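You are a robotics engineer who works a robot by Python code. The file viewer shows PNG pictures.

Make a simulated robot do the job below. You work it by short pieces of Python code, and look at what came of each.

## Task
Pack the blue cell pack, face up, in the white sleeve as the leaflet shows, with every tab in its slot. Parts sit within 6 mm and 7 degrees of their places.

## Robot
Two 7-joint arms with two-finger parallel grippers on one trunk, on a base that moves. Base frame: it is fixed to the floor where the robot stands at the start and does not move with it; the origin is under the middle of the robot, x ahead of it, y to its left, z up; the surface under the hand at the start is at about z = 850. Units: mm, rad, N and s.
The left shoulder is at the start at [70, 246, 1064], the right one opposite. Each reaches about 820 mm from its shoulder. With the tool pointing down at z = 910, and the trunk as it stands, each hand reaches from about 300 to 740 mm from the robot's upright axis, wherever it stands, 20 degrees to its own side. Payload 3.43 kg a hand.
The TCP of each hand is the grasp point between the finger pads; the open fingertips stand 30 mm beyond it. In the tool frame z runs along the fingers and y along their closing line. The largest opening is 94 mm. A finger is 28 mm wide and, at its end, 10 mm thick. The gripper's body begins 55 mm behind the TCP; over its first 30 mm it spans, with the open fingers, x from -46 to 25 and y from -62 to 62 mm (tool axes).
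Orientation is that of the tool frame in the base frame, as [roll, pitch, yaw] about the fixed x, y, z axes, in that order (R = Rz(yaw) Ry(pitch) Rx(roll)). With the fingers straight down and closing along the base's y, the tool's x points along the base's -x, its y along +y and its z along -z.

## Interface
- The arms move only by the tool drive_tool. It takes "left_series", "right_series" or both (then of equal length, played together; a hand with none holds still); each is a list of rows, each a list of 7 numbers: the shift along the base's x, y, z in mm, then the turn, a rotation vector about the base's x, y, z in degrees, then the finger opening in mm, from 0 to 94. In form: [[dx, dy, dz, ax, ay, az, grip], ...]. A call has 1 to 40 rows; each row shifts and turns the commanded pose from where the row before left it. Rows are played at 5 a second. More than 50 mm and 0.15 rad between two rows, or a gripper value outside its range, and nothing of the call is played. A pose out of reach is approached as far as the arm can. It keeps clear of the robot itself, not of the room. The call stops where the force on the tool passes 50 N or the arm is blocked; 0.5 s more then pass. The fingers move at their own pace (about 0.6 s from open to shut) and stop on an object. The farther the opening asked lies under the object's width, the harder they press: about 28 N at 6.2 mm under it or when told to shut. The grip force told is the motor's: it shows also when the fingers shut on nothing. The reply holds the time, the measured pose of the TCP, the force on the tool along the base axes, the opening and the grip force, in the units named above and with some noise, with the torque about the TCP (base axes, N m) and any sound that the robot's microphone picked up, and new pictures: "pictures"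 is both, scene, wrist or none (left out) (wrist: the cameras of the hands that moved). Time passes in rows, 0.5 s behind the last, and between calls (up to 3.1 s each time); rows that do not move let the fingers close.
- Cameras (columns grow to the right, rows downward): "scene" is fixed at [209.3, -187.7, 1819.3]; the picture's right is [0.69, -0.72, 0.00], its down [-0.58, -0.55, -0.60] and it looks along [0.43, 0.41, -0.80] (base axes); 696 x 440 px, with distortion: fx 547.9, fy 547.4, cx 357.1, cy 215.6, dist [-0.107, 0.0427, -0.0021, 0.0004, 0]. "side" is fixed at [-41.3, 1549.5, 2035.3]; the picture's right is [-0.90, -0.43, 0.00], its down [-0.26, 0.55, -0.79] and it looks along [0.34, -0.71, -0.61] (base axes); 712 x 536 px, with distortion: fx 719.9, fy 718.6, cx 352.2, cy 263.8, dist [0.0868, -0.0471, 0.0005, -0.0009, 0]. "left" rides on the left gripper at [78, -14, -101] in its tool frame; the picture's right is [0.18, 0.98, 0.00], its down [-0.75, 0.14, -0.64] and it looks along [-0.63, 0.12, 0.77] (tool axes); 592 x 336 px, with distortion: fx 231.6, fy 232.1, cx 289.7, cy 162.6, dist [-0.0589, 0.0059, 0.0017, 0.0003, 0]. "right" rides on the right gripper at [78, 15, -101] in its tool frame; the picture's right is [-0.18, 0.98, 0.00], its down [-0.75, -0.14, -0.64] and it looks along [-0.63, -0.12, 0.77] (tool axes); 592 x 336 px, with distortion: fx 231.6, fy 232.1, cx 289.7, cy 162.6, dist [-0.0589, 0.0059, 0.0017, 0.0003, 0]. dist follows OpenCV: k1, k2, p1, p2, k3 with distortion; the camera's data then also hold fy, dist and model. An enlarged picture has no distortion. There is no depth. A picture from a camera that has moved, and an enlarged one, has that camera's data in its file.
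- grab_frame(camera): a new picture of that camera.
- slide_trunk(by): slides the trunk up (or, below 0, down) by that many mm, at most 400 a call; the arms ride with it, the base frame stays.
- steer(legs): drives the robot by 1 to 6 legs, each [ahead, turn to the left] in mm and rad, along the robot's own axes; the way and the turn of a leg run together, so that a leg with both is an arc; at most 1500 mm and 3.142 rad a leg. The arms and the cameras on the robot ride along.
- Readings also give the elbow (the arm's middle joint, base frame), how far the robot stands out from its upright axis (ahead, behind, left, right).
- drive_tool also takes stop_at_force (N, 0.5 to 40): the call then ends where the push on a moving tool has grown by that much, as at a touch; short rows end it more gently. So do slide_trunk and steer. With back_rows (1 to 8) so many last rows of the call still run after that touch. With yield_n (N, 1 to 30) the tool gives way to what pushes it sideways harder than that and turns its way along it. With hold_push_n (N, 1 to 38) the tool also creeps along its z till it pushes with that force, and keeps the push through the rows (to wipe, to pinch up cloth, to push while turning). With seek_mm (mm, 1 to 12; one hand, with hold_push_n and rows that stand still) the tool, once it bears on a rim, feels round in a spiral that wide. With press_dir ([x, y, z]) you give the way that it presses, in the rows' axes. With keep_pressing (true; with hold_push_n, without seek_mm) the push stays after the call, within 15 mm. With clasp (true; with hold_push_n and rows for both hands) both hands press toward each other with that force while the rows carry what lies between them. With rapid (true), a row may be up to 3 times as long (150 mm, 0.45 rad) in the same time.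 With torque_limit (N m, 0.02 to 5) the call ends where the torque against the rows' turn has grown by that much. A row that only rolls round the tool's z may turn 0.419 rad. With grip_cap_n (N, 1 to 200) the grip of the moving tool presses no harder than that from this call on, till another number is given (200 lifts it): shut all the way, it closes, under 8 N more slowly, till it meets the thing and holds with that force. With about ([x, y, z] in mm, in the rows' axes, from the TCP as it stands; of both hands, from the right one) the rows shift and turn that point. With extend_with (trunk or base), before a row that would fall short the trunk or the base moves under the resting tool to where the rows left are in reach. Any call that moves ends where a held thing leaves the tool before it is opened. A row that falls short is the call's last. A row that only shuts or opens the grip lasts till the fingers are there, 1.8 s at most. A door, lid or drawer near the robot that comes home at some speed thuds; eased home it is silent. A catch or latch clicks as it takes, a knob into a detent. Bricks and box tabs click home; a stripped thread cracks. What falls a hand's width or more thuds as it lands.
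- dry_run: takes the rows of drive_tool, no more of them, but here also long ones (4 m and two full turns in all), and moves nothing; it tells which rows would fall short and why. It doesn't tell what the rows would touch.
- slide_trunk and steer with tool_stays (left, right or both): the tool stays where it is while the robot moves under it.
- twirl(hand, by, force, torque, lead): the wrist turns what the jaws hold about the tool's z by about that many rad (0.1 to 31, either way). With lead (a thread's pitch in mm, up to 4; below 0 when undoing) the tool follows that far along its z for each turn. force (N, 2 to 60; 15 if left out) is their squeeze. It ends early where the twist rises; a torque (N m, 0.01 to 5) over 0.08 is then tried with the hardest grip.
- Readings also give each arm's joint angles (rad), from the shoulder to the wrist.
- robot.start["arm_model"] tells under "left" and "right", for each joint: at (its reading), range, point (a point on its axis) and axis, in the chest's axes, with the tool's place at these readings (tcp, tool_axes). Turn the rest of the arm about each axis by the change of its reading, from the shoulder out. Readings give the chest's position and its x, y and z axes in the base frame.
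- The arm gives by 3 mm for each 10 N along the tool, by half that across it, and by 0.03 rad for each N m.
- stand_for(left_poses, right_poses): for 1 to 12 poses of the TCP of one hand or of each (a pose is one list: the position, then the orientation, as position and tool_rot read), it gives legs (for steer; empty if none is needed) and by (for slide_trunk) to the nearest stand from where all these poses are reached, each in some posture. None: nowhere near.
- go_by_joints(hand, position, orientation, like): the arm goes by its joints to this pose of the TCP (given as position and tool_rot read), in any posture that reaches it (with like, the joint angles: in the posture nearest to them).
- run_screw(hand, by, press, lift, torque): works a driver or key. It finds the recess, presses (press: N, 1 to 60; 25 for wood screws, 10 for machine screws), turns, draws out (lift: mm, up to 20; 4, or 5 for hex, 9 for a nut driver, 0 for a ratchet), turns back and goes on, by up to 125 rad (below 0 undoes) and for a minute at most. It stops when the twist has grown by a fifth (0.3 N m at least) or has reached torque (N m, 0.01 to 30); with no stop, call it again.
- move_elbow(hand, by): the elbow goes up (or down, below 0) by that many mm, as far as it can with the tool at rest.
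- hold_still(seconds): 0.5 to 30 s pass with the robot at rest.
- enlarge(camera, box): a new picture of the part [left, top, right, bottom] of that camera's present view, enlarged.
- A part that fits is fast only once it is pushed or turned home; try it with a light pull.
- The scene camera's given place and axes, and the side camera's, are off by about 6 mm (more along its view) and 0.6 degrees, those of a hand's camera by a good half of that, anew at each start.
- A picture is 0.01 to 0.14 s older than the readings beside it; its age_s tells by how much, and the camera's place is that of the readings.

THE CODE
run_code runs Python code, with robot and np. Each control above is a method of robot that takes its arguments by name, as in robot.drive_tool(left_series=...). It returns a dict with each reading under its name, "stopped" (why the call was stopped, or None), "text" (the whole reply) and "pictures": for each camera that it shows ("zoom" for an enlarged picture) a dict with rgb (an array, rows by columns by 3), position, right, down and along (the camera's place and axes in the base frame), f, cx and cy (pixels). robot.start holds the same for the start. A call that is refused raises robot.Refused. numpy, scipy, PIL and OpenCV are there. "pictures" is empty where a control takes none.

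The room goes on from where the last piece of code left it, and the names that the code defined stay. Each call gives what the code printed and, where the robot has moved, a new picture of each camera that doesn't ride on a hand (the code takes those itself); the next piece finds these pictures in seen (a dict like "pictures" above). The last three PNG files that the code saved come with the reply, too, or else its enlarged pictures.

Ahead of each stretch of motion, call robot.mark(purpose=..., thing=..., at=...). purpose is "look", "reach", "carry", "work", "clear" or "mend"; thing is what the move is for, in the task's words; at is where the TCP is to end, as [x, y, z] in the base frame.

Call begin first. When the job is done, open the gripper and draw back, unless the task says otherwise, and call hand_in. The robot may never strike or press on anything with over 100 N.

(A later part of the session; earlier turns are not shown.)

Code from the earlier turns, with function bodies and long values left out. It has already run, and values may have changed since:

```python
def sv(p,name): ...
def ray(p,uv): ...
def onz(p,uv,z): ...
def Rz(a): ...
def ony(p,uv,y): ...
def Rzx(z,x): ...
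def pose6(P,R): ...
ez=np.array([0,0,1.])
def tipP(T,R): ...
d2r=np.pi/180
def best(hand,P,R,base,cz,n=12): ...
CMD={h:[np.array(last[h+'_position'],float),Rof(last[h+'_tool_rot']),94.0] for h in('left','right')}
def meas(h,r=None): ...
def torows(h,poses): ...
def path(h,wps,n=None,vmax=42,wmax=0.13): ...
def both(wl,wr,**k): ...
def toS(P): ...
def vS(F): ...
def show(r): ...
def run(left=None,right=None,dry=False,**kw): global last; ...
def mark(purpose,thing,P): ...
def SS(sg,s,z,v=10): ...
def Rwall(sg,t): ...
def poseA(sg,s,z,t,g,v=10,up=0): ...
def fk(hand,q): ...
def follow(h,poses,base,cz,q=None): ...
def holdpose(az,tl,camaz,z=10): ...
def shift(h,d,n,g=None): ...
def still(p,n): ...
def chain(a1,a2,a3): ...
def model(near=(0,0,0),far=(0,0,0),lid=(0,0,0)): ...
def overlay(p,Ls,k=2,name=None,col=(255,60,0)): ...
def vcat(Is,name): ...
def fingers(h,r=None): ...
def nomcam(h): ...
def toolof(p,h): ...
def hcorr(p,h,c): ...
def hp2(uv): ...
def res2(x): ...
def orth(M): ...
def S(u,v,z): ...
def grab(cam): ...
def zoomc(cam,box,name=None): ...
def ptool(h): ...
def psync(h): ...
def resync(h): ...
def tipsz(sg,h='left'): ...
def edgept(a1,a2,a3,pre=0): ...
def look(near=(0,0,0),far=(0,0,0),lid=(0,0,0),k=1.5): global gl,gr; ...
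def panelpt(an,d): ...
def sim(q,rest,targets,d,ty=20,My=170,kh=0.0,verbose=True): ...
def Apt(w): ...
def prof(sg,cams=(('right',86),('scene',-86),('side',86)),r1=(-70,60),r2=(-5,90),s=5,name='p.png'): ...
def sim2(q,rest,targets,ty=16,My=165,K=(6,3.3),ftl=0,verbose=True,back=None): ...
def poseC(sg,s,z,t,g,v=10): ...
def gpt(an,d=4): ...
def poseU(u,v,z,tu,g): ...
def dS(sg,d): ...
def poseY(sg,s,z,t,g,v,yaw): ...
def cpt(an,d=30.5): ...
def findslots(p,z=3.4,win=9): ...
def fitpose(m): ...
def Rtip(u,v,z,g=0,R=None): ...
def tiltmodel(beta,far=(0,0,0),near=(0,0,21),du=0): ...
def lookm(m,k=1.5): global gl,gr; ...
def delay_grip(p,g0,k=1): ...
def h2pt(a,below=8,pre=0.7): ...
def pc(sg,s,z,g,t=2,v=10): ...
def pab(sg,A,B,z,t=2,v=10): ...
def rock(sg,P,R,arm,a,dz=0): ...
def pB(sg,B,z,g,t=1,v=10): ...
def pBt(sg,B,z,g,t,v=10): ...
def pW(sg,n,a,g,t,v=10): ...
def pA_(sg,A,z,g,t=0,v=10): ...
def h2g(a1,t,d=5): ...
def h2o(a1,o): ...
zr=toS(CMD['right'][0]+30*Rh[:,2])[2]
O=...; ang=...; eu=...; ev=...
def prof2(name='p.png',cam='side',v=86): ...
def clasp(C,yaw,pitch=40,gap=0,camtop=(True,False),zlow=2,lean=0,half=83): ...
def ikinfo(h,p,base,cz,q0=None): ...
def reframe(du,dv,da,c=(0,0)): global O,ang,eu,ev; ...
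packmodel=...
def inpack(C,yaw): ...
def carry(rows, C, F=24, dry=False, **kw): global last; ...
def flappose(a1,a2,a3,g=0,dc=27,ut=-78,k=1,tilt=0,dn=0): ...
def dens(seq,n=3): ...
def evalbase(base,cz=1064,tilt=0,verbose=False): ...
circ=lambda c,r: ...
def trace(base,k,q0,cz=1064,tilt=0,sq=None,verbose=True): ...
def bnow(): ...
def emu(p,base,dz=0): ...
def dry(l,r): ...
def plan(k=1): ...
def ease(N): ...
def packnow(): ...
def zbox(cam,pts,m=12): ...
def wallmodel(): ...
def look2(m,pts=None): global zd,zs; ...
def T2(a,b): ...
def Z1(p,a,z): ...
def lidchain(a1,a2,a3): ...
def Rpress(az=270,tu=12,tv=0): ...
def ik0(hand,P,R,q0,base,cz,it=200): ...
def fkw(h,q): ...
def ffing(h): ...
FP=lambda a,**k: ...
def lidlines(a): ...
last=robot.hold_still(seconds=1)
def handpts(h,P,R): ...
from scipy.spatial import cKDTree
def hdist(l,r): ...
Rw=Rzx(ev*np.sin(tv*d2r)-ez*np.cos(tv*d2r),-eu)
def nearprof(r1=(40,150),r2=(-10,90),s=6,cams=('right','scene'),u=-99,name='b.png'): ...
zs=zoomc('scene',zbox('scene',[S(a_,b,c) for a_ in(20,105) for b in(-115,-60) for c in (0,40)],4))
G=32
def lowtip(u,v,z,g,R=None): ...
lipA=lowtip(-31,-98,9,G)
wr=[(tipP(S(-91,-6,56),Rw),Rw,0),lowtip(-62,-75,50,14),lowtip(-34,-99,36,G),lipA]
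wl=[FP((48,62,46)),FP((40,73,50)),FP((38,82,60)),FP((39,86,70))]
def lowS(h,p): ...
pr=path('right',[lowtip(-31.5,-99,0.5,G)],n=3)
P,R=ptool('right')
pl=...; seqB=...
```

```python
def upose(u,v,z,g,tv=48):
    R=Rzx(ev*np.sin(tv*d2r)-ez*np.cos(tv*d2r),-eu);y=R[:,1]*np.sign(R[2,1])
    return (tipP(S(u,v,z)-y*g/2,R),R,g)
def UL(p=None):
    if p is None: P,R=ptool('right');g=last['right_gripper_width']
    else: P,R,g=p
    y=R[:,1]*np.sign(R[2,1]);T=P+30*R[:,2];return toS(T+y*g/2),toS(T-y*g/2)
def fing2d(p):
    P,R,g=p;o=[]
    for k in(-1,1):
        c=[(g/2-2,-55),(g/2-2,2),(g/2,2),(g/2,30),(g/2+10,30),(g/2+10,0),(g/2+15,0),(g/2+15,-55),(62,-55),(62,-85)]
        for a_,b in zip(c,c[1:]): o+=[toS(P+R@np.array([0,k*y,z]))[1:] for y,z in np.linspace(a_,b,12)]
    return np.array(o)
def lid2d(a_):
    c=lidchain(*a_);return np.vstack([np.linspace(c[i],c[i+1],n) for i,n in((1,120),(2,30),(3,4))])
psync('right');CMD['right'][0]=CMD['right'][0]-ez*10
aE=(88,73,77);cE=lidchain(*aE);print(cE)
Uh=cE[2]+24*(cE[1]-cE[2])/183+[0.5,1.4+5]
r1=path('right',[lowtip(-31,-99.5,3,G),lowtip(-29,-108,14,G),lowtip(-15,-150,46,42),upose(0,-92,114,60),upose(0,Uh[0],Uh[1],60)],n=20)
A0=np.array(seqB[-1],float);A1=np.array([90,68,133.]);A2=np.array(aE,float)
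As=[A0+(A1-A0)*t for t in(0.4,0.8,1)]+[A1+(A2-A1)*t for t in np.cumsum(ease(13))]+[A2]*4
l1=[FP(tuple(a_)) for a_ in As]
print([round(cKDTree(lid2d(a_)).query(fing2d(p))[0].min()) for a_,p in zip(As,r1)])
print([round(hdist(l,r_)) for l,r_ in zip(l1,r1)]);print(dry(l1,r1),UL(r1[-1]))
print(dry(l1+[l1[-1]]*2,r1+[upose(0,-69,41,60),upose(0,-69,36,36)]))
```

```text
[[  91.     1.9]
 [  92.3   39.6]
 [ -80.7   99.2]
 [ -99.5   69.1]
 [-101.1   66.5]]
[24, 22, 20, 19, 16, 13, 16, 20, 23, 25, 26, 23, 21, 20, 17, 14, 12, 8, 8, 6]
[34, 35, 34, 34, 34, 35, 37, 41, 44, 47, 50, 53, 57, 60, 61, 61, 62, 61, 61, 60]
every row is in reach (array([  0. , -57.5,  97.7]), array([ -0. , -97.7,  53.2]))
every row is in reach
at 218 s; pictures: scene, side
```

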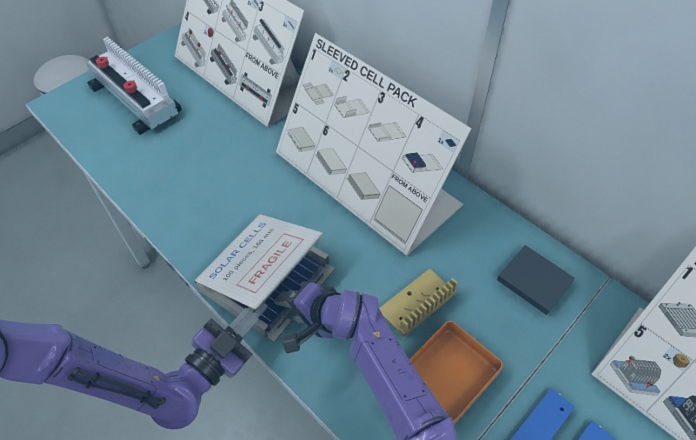

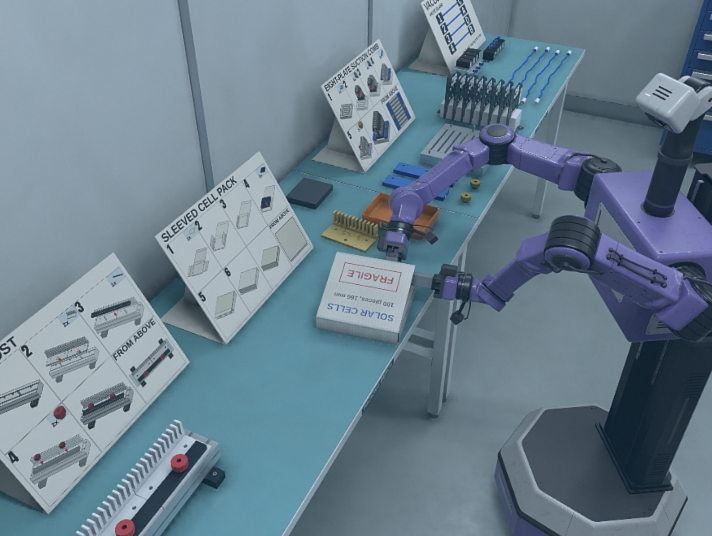

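```python
r1=path('right',[lowtip(-31,-99.5,3,G),lowtip(-29,-108,14,G),lowtip(-15,-150,46,42),upose(0,-92,116,62),upose(0,Uh[0],Uh[1]+2,62)],n=20)
mark('work','white sleeve front flap',l1[-1][0]);run(l1+still(l1[-1],3),r1+still(r1[-1],3))
print(UL(),ptool('left')[0]-CMD['left'][0],last['right_joint angles'])
lookm(lidlines(aE)+wallmodel()[:-5]);nearprof((-120,120),(-10,130),4,('scene','side'))
```

```text
t 222.2 stopped: None
  left tcp [399.6 232.3 925. ] tipS [-72.7 -98.6  74.8] err [ 1.3 -1.6  1.7] F [ 2.1 -1.9  1. ] M [0.04, -0.08, 0.28] w 1.6 g 28.0
  right tcp [502.4 247.9 947.4] tipS [  1.2 -76.1  77.1] err [1.3 2.  0.3] F [-0.1  0.4  0.6] M [0.01, 0.04, 0.04] w 61.9 g 0.1
   left_mean force : [3.01, -0.95, 0.83]
   right_mean force : [-0.27, 0.03, 0.01]
   left joints allow a turn about the tool's z of : [1.222, -5.061]
   right joints allow a turn about the tool's z of : [5.934, -0.349]
(array([  2. , -56.7, 101.4]), array([  1.7, -97.9,  55.2])) [-1.3 -1.6  2.6] [1.71, 0.808, 1.396, 1.386, 2.0, 1.005, -2.672]
at 222 s; pictures: scene, side, h.png, b.png
```

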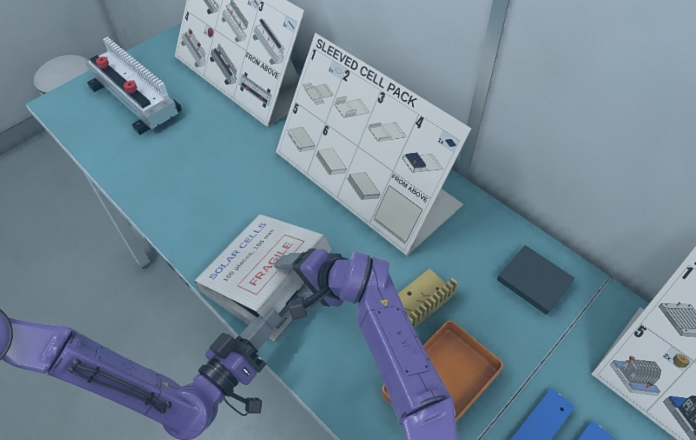

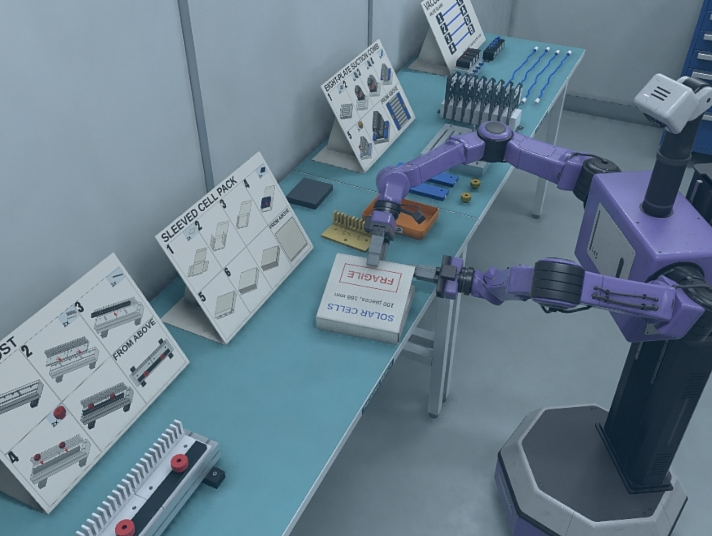

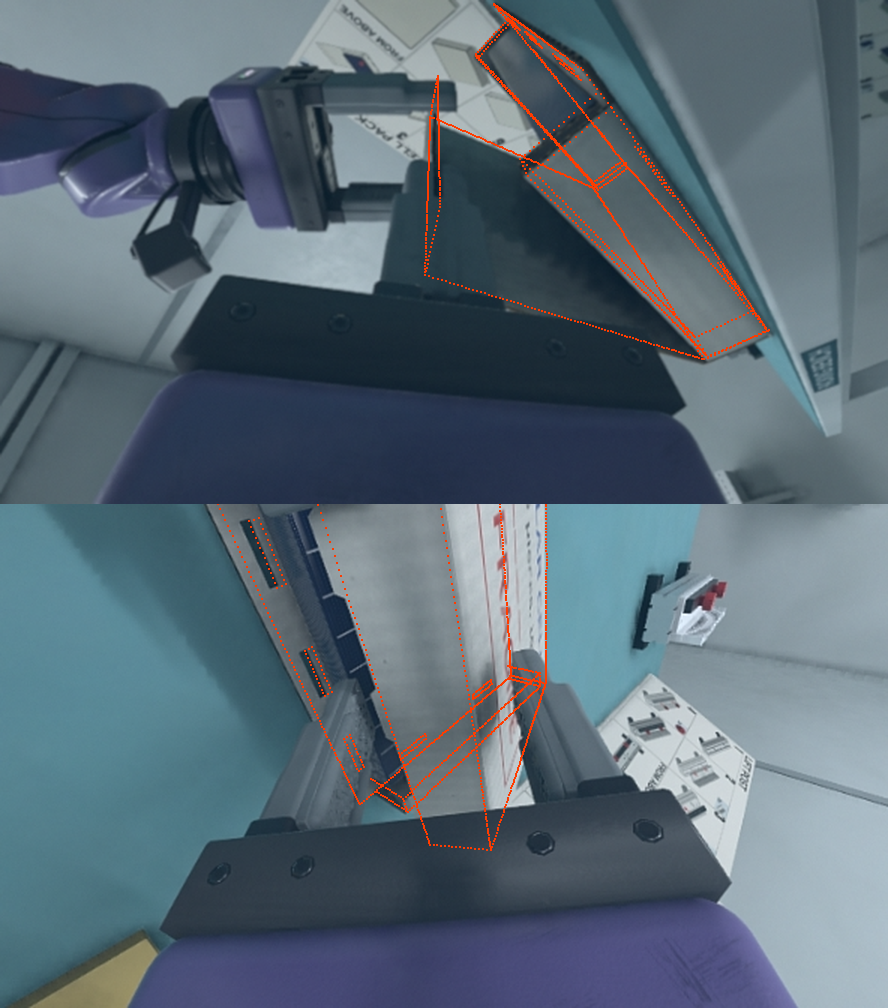

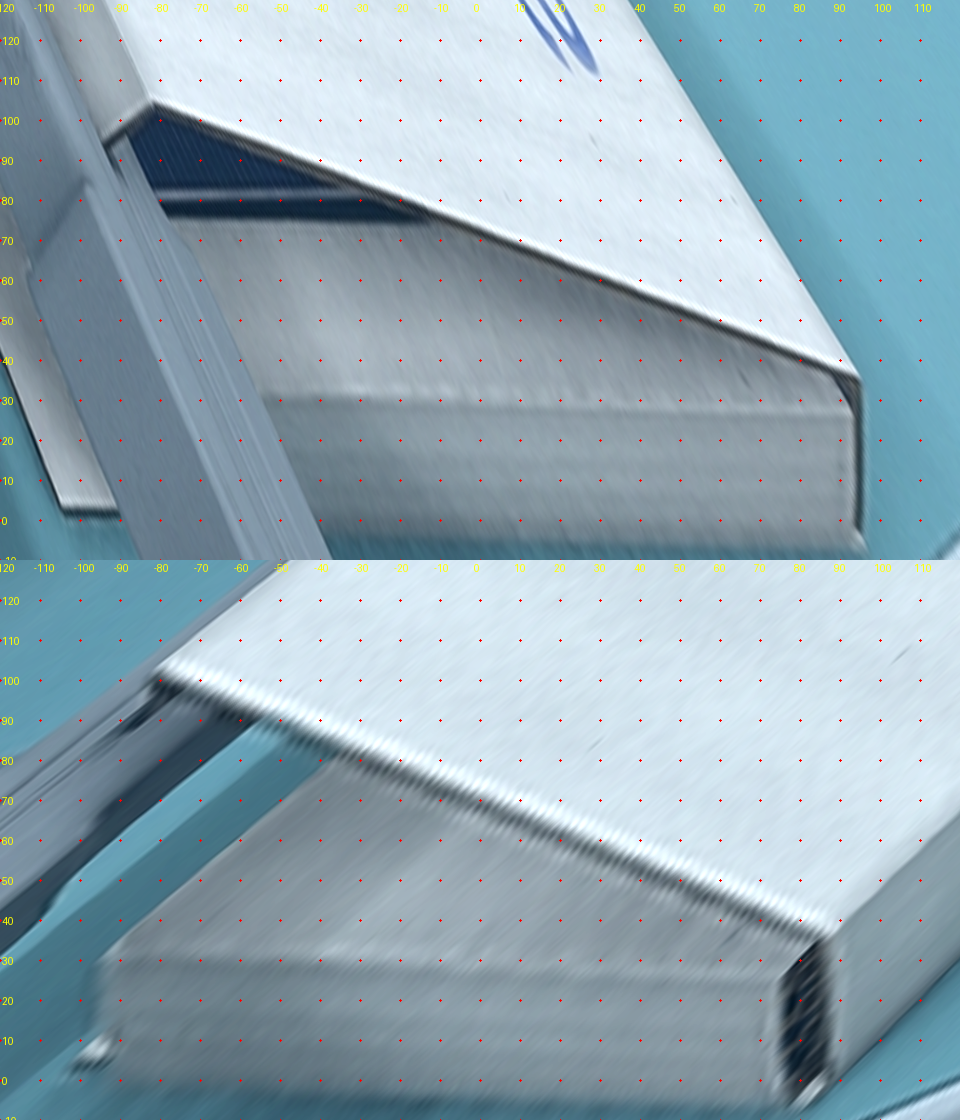

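```python
P,R,_=CMD['left']
pl=[(P,R,8),(P,R,14)];CMDs=list(CMD['left']);CMD['left'][2]=14
pl+=path('left',[(P-eu*32,R,16),(P-eu*65+ev*45+ez*25,R,34)],vmax=20);CMD['left']=CMDs
t=dry(pl,None);print(len(pl),t)
if 'every' in t:
    mark('clear','white sleeve front flap',pl[-1][0]);run(pl)
print(UL())
lookm(lidlines(aE)+wallmodel()[:-5]);nearprof((-120,120),(-10,130),4,('scene','side'))
```

```text
9 every row is in reach
t 226.6 stopped: None
  left tcp [326.3 268.  947.6] tipS [-139.9  -52.5   97.3] err [-0.9 -0.4 -0.7] F [ 0.4  0.  -0.3] M [0.04, 0.04, 0.01] w 35.6 g 0.0
  right tcp [502.  248.  947.8] tipS [  0.8 -76.   77.5] err [0.9 2.2 0.7] F [0.9 0.8 0.3] M [0.01, 0.01, -0.05] w 62.1 g 0.3
   left joints allow a turn about the tool's z of : [1.396, -5.411]
(array([  1.6, -56.5, 101.8]), array([  1.4, -97.8,  55.4]))
at 227 s; pictures: scene, side, h.png, b.png
```

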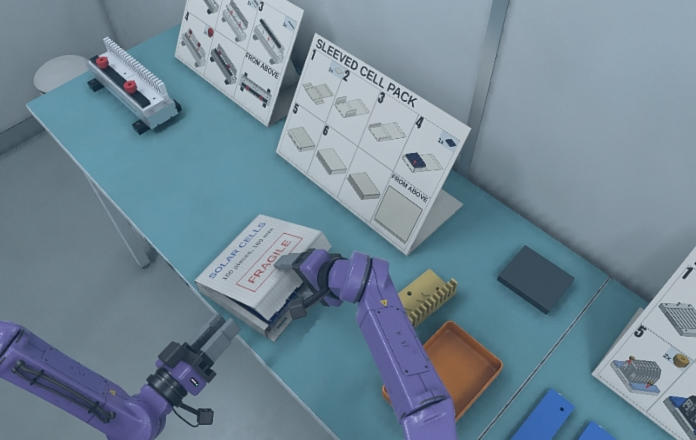

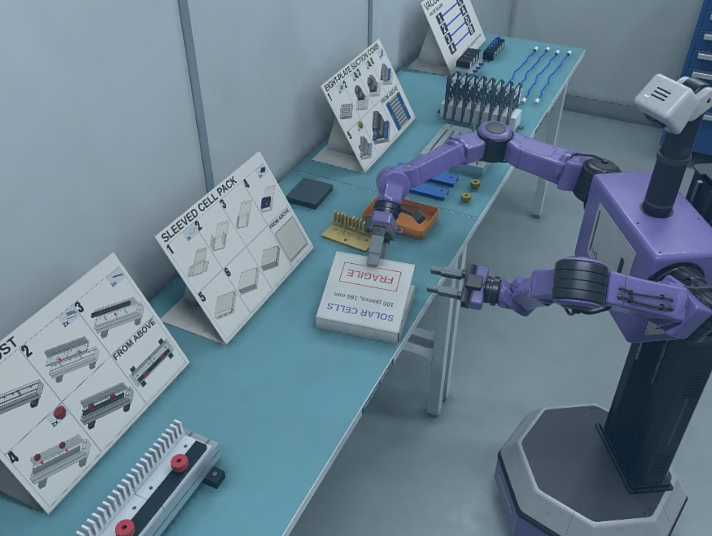

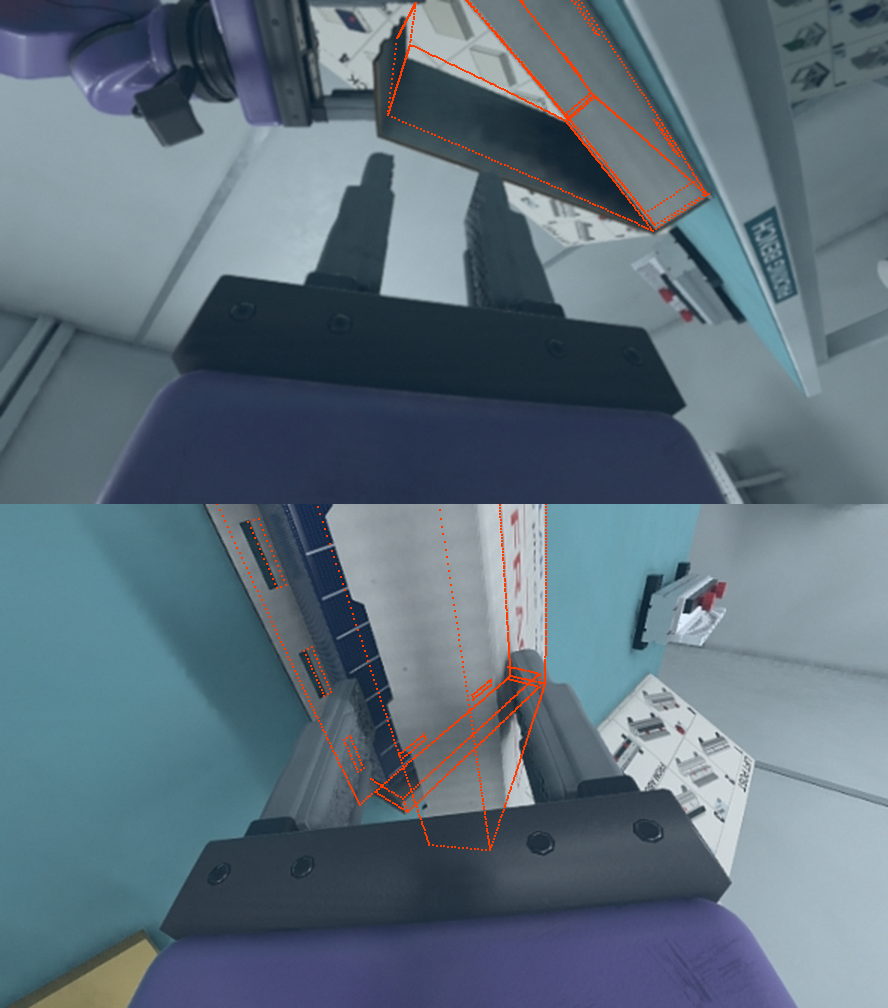

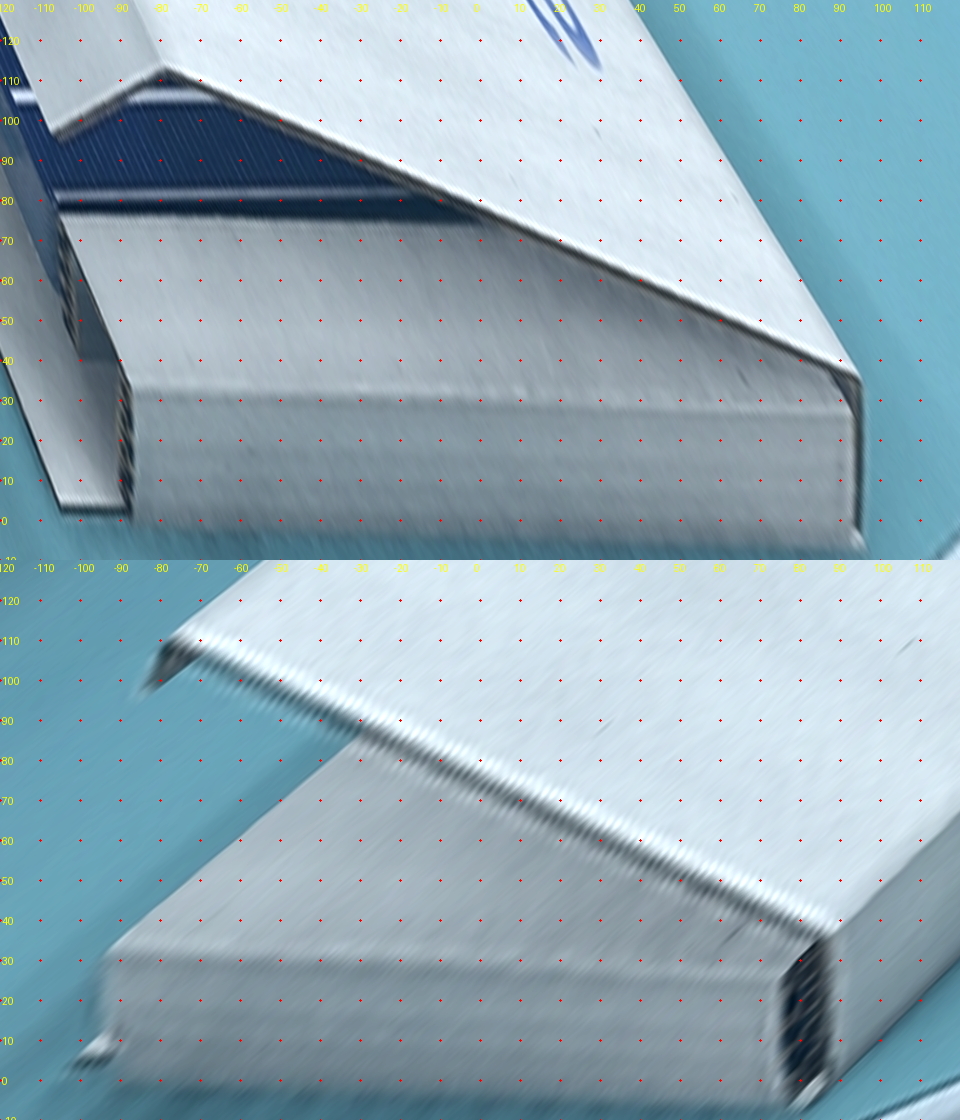

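```python
psync('right')
N=12;ts=np.cumsum(ease(N));pr=[];As=[]
for t in ts:
    al=157+(179-157)*t;d=np.array([np.cos(al*d2r),np.sin(al*d2r)]);n=np.array([d[1],-d[0]])
    U=np.array([91,39.6])+160.5*d+n*(-0.3+1.8*t)
    pr.append(upose(1,U[0],U[1],62+(36-62)*t,48+(32-48)*t));As.append((90,al-90,78))
def lowclear(p,a_):
    f=fing2d(p);f=f[:len(f)//2] if f[:len(f)//2,1].mean()<f[len(f)//2:,1].mean() else f[len(f)//2:]
    return round(cKDTree(lid2d(a_)).query(f)[0].min()-1.5,1)
print([lowclear(p,a_) for p,a_ in zip(pr,As)],UL(pr[-1]))
t=dry(None,pr+[upose(1,-69.5,41,36,48),upose(1,-69.5,33,36,48)]);print(t)
if 'every' in t:
    mark('work','white sleeve lid',pr[-1][0]);run(None,pr+still(pr[-1],2),stop_at_force=8)
    print(UL())
def frontlook():
    global gr,zs,zr
    zr=zoomc('right',[100,0,420,240]);sv(zr,'a.png')
    zs=zoomc('scene',zbox('scene',[S(a_,b,c) for a_ in(-105,-35) for b in(-110,-70) for c in (0,45)],3));sv(zs,'h.png')
    nearprof((-120,120),(-10,60),4,('scene','side'))
frontlook()
```

```text
[np.float64(14.0), np.float64(11.5), np.float64(7.9), np.float64(4.6), np.float64(1.7), np.float64(-1.0), np.float64(-0.2), np.float64(0.9), np.float64(1.8), np.float64(2.2), np.float64(2.3), np.float64(2.3)] (array([  1. , -69.4,  43.9]), array([   1. , -100. ,   24.8]))
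every row is in reach
t 229.6 stopped: stopped in row 13 (right hand): the force on the tool changed by as much as was asked; the commanded pose now lies on the row's line, as far along as the tool got
  left tcp [327.1 266.5 947.9] tipS [-139.3  -54.1   97.6] err [-0.3 -2.  -0.4] F [-0.4 -0.5  0.2] M [-0.01, 0.01, -0.01] w 35.6 g 0.2
  right tcp [502.6 241.  915.4] tipS [  0.5 -88.4  40.4] err [-0.6 -4.8  5.3] F [-2.2 -8.8  4.8] M [0.37, -0.02, 0.04] w 48.6 g 26.4
   right joints allow a turn about the tool's z of : [5.934, -0.349]
   stopped in row 13 (right hand) : the force on the tool changed by as much as was asked; the commanded pose now lies on the row's line, as far along as the tool got
(array([ -0.6, -68.7,  55.2]), array([  -0.6, -108.7,   27.6]))
at 230 s; pictures: scene, side, a.png, h.png, b.png
```

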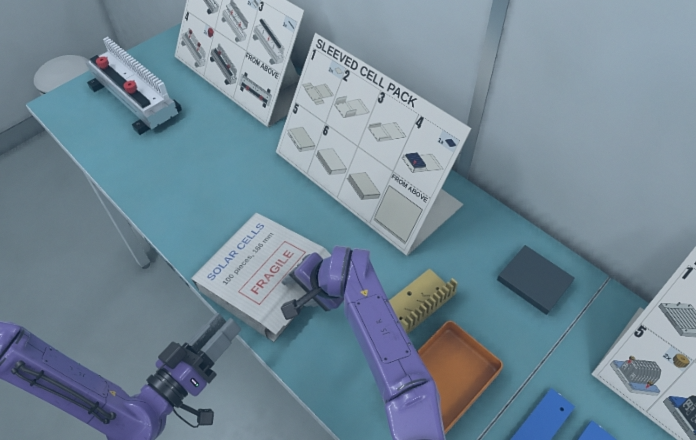

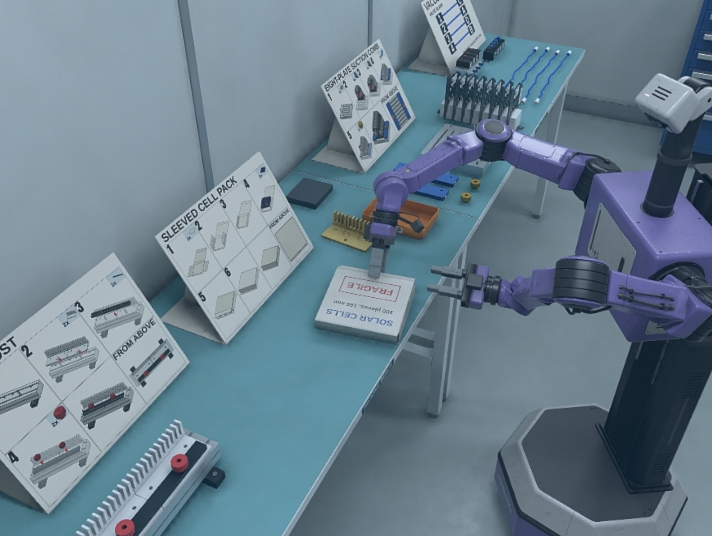

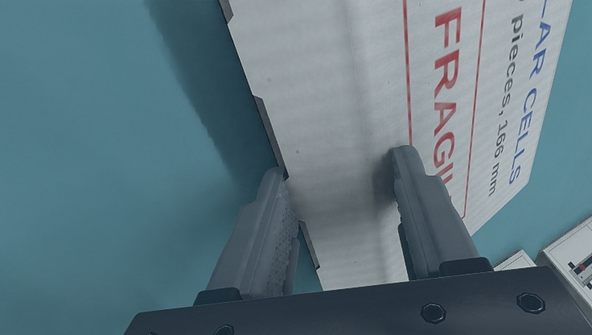

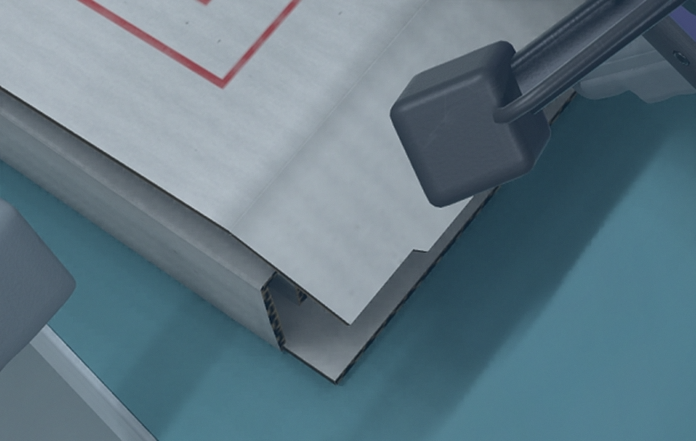

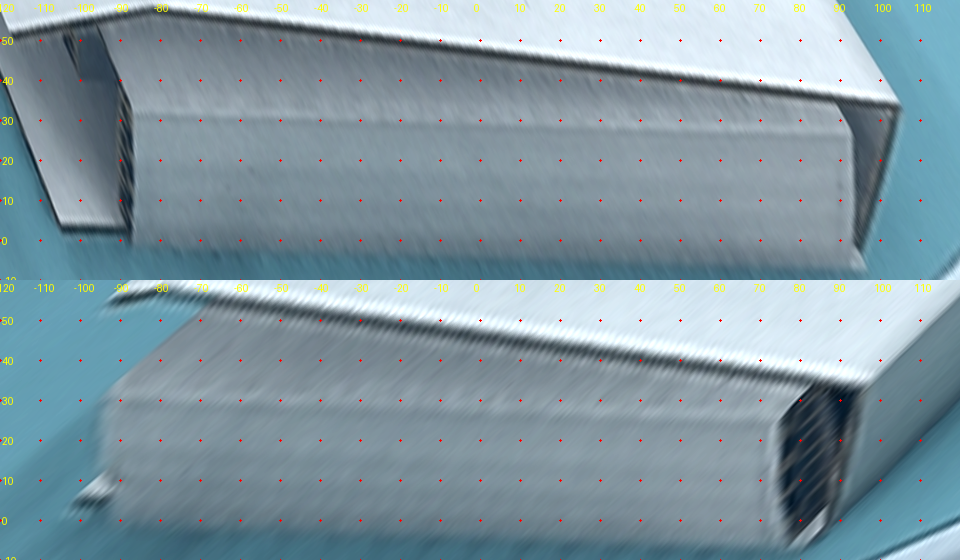

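```python
zr=zoomc('right',[200,70,330,160]);sv(zr,'a.png')
zs=zoomc('scene',zbox('scene',[S(a_,b,c) for a_ in(-105,-35) for b in(-110,-70) for c in (0,45)],3))
print('flap corner on u=-96.5',[toS(onz(zs,(350,323),850.3+z)) for z in(30,35,40)])
print('base corner',toS(onz(zs,(337,381),853.7)),'wall top outer',toS(onz(zs,(262,289),850.3+36.8)),'c3',[toS(onz(zs,(230,233),850.3+z)) for z in(54,58)])
am=(75,99.5,44);print(lidchain(*am))
lookm(lidlines(am)+wallmodel()[:-5])
zd=zoomc('side',zbox('side',[S(a_,b,c) for a_ in(-105,105) for b in(-115,105) for c in (0,55)],3));overlay(zd,lidlines(am),1.5,'b.png')
```

```text
flap corner on u=-96.5 [array([ -92.6, -109. ,   30. ]), array([ -94., -111.,   35.]), array([ -95.4, -113. ,   40. ])]
base corner [ -98.5 -105.5    3.4] wall top outer [-99.7 -89.2  36.8] c3 [array([-98. , -81.2,  54. ]), array([-99.1, -83. ,  58. ])]
[[  91.     1.9]
 [ 100.8   38.3]
 [ -81.4   55.9]
 [-109.2   33.8]
 [-111.5   31.9]]
at 230 s; pictures: a.png, h.png, b.png
```

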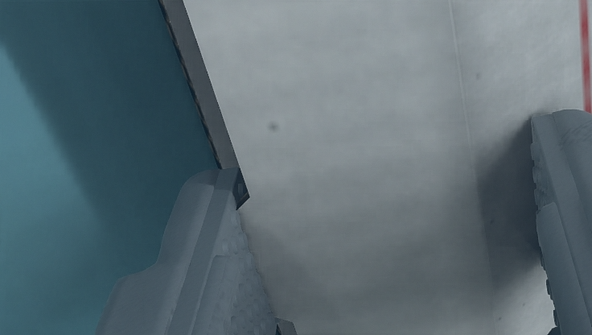

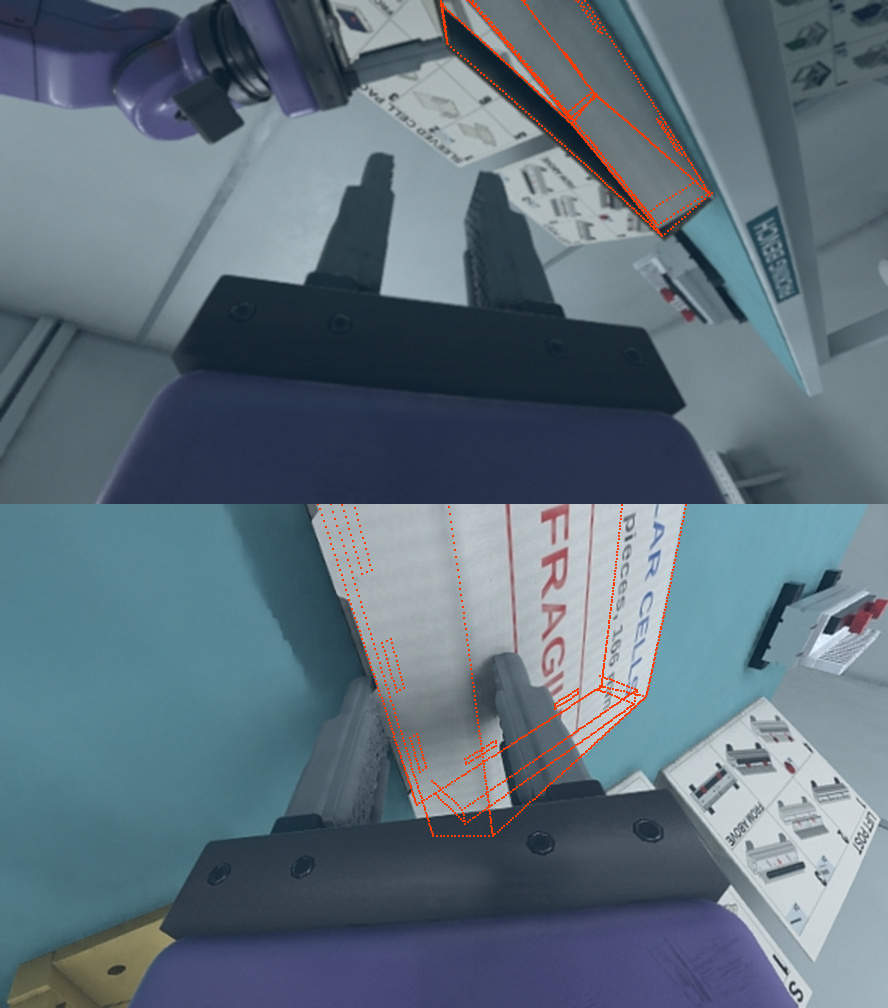

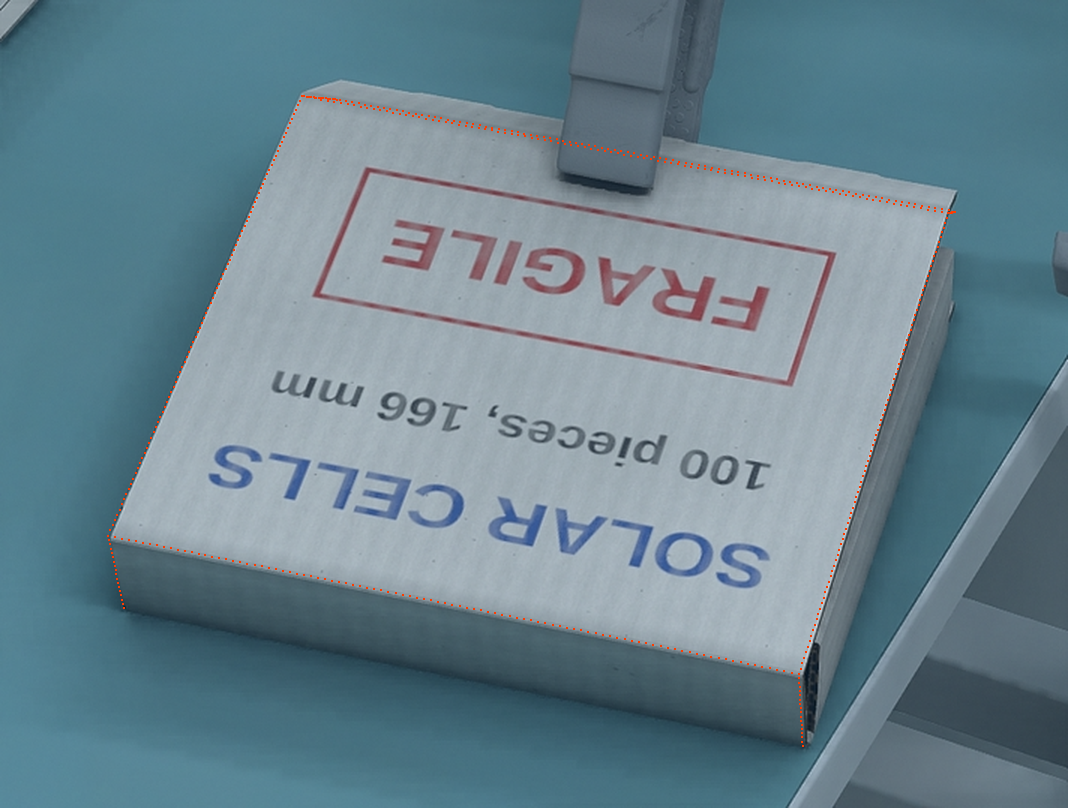

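```python
CMD['right']=[np.array(pr[-1][0]),np.array(pr[-1][1]),46]
def cpose(v,z,g,tv): return upose(1,v+g/2*np.cos(tv*d2r),z+g/2*np.sin(tv*d2r),g,tv)
p2=[cpose(-86,35.5,52,32),cpose(-87,36,62,32),cpose(-87,36,70,31),upose(1,-57,53,70,27),upose(1,-57,51.5,70,21),upose(1,-57,50,70,15),upose(1,-57,49,70,10),upose(1,-57,48.5,70,8),upose(1,-57,48,63,8),upose(1,-57,48,56,8),upose(1,-57,48,49,8)]
def lidfromU(p,a1,a3):
    U=UL(p)[0][1:];c2=lidchain(a1,0,0)[1];d=U-c2-[0,1.5];al=np.degrees(np.arctan2(d[1],d[0]));return (a1,al-a1,a3)
cl=[lowclear(p,lidfromU(p,75,35)) for p in p2];print(cl)
t=dry(None,p2);print(t)
if 'every' in t and min(cl[1:])>1.5:
    mark('mend','white sleeve front flap',p2[-1][0]);run(None,p2+still(p2[-1],2))
    print(UL(),last['right_joint angles']);frontlook()
```

```text
[np.float64(-0.6), np.float64(4.3), np.float64(9.4), np.float64(8.4), np.float64(7.6), np.float64(8.5), np.float64(12.4), np.float64(14.3), np.float64(11.1), np.float64(8.2), np.float64(5.4)]
every row is in reach
t 233.1 stopped: None
  left tcp [326.9 266.8 947.2] tipS [-139.5  -53.8   96.9] err [-0.5 -1.7 -1.1] F [0.4 0.4 0.5] M [-0.01, 0.0, -0.03] w 35.6 g 0.1
  right tcp [500.7 258.5 929.2] tipS [  1.2 -82.4  49.4] err [ 0.1 -2.4  4.6] F [ 0.3 -0.   1.8] M [0.02, -0.0, 0.01] w 48.7 g 0.1
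   left_mean force : [0.07, -0.11, -0.06]
   right_mean force : [0.59, -0.5, 1.06]
   right joints allow a turn about the tool's z of : [5.76, -0.349]
(array([  1.1, -58.4,  53.8]), array([   1.1, -106.3,   45. ])) [1.92, 0.37, 1.079, 1.044, 1.689, 1.538, -2.648]
at 233 s; pictures: scene, side, a.png, h.png, b.png
```

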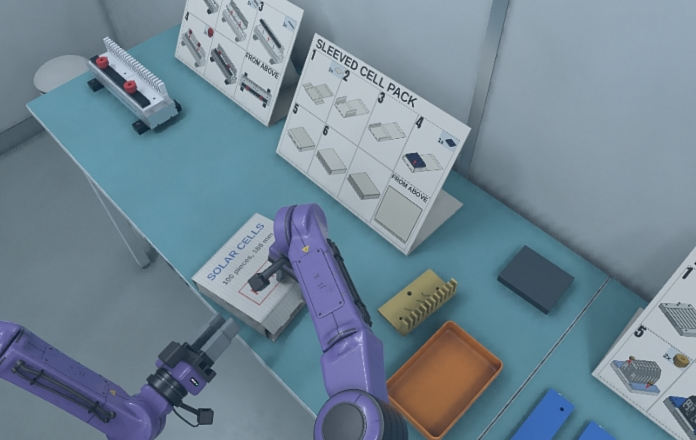

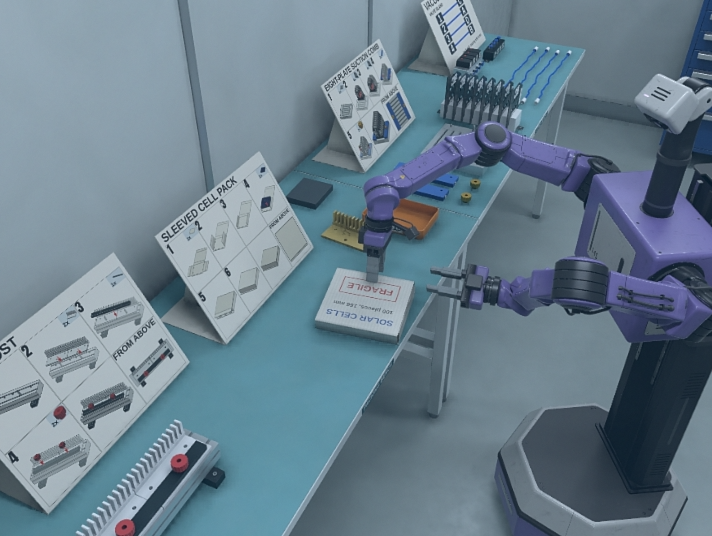

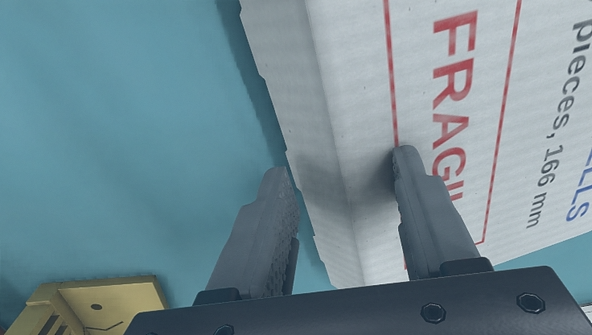

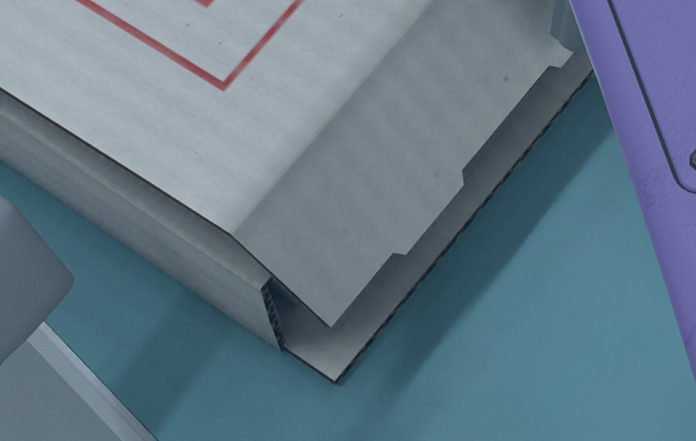

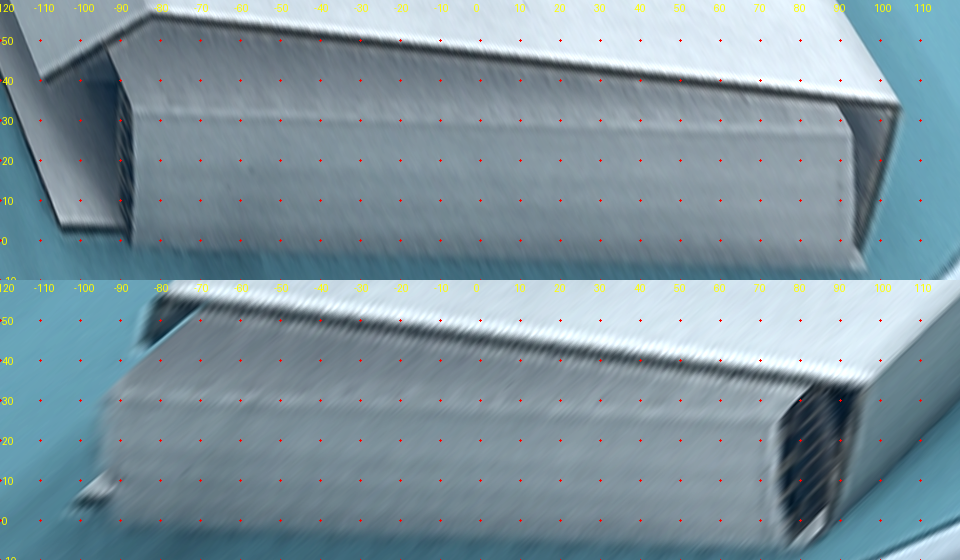

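```python
def onu(p,uv,u):
    o,v=ray(p,uv);t=(S(u,0,0)-o)@eu/(v@eu);return toS(o+v*t)
print('flap corner',onu(zs,(330,327),-95.3),'c3',onu(zs,(230,234),-98.7))
reframe(-0.3,-1.7,0.25)
psync('right');print(UL())
am=(72.5,102.2,57);print(lidchain(*am))
lookm(lidlines(am)+wallmodel()[:-5])
zs=zoomc('scene',zbox('scene',[S(a_,b,c) for a_ in(-105,-35) for b in(-110,105) for c in (0,45)],3));overlay(zs,lidlines(am)+wallmodel()[:-5],1.7,'a.png')
zd=zoomc('side',zbox('side',[S(a_,b,c) for a_ in(-105,105) for b in(-115,105) for c in (0,55)],3));overlay(zd,lidlines(am)+wallmodel()[:-5],1.5,'b.png')
```

```text
flap corner [ -95.3 -104.6   27.1] c3 [-98.7 -82.2  55.8]
(array([  1.2, -56.7,  53.8]), array([   1. , -104.6,   45. ]))
[[  91.     1.9]
 [ 102.3   37.9]
 [ -79.9   54.8]
 [-101.9   26.9]
 [-103.7   24.5]]
at 233 s; pictures: h.png, a.png, b.png
```

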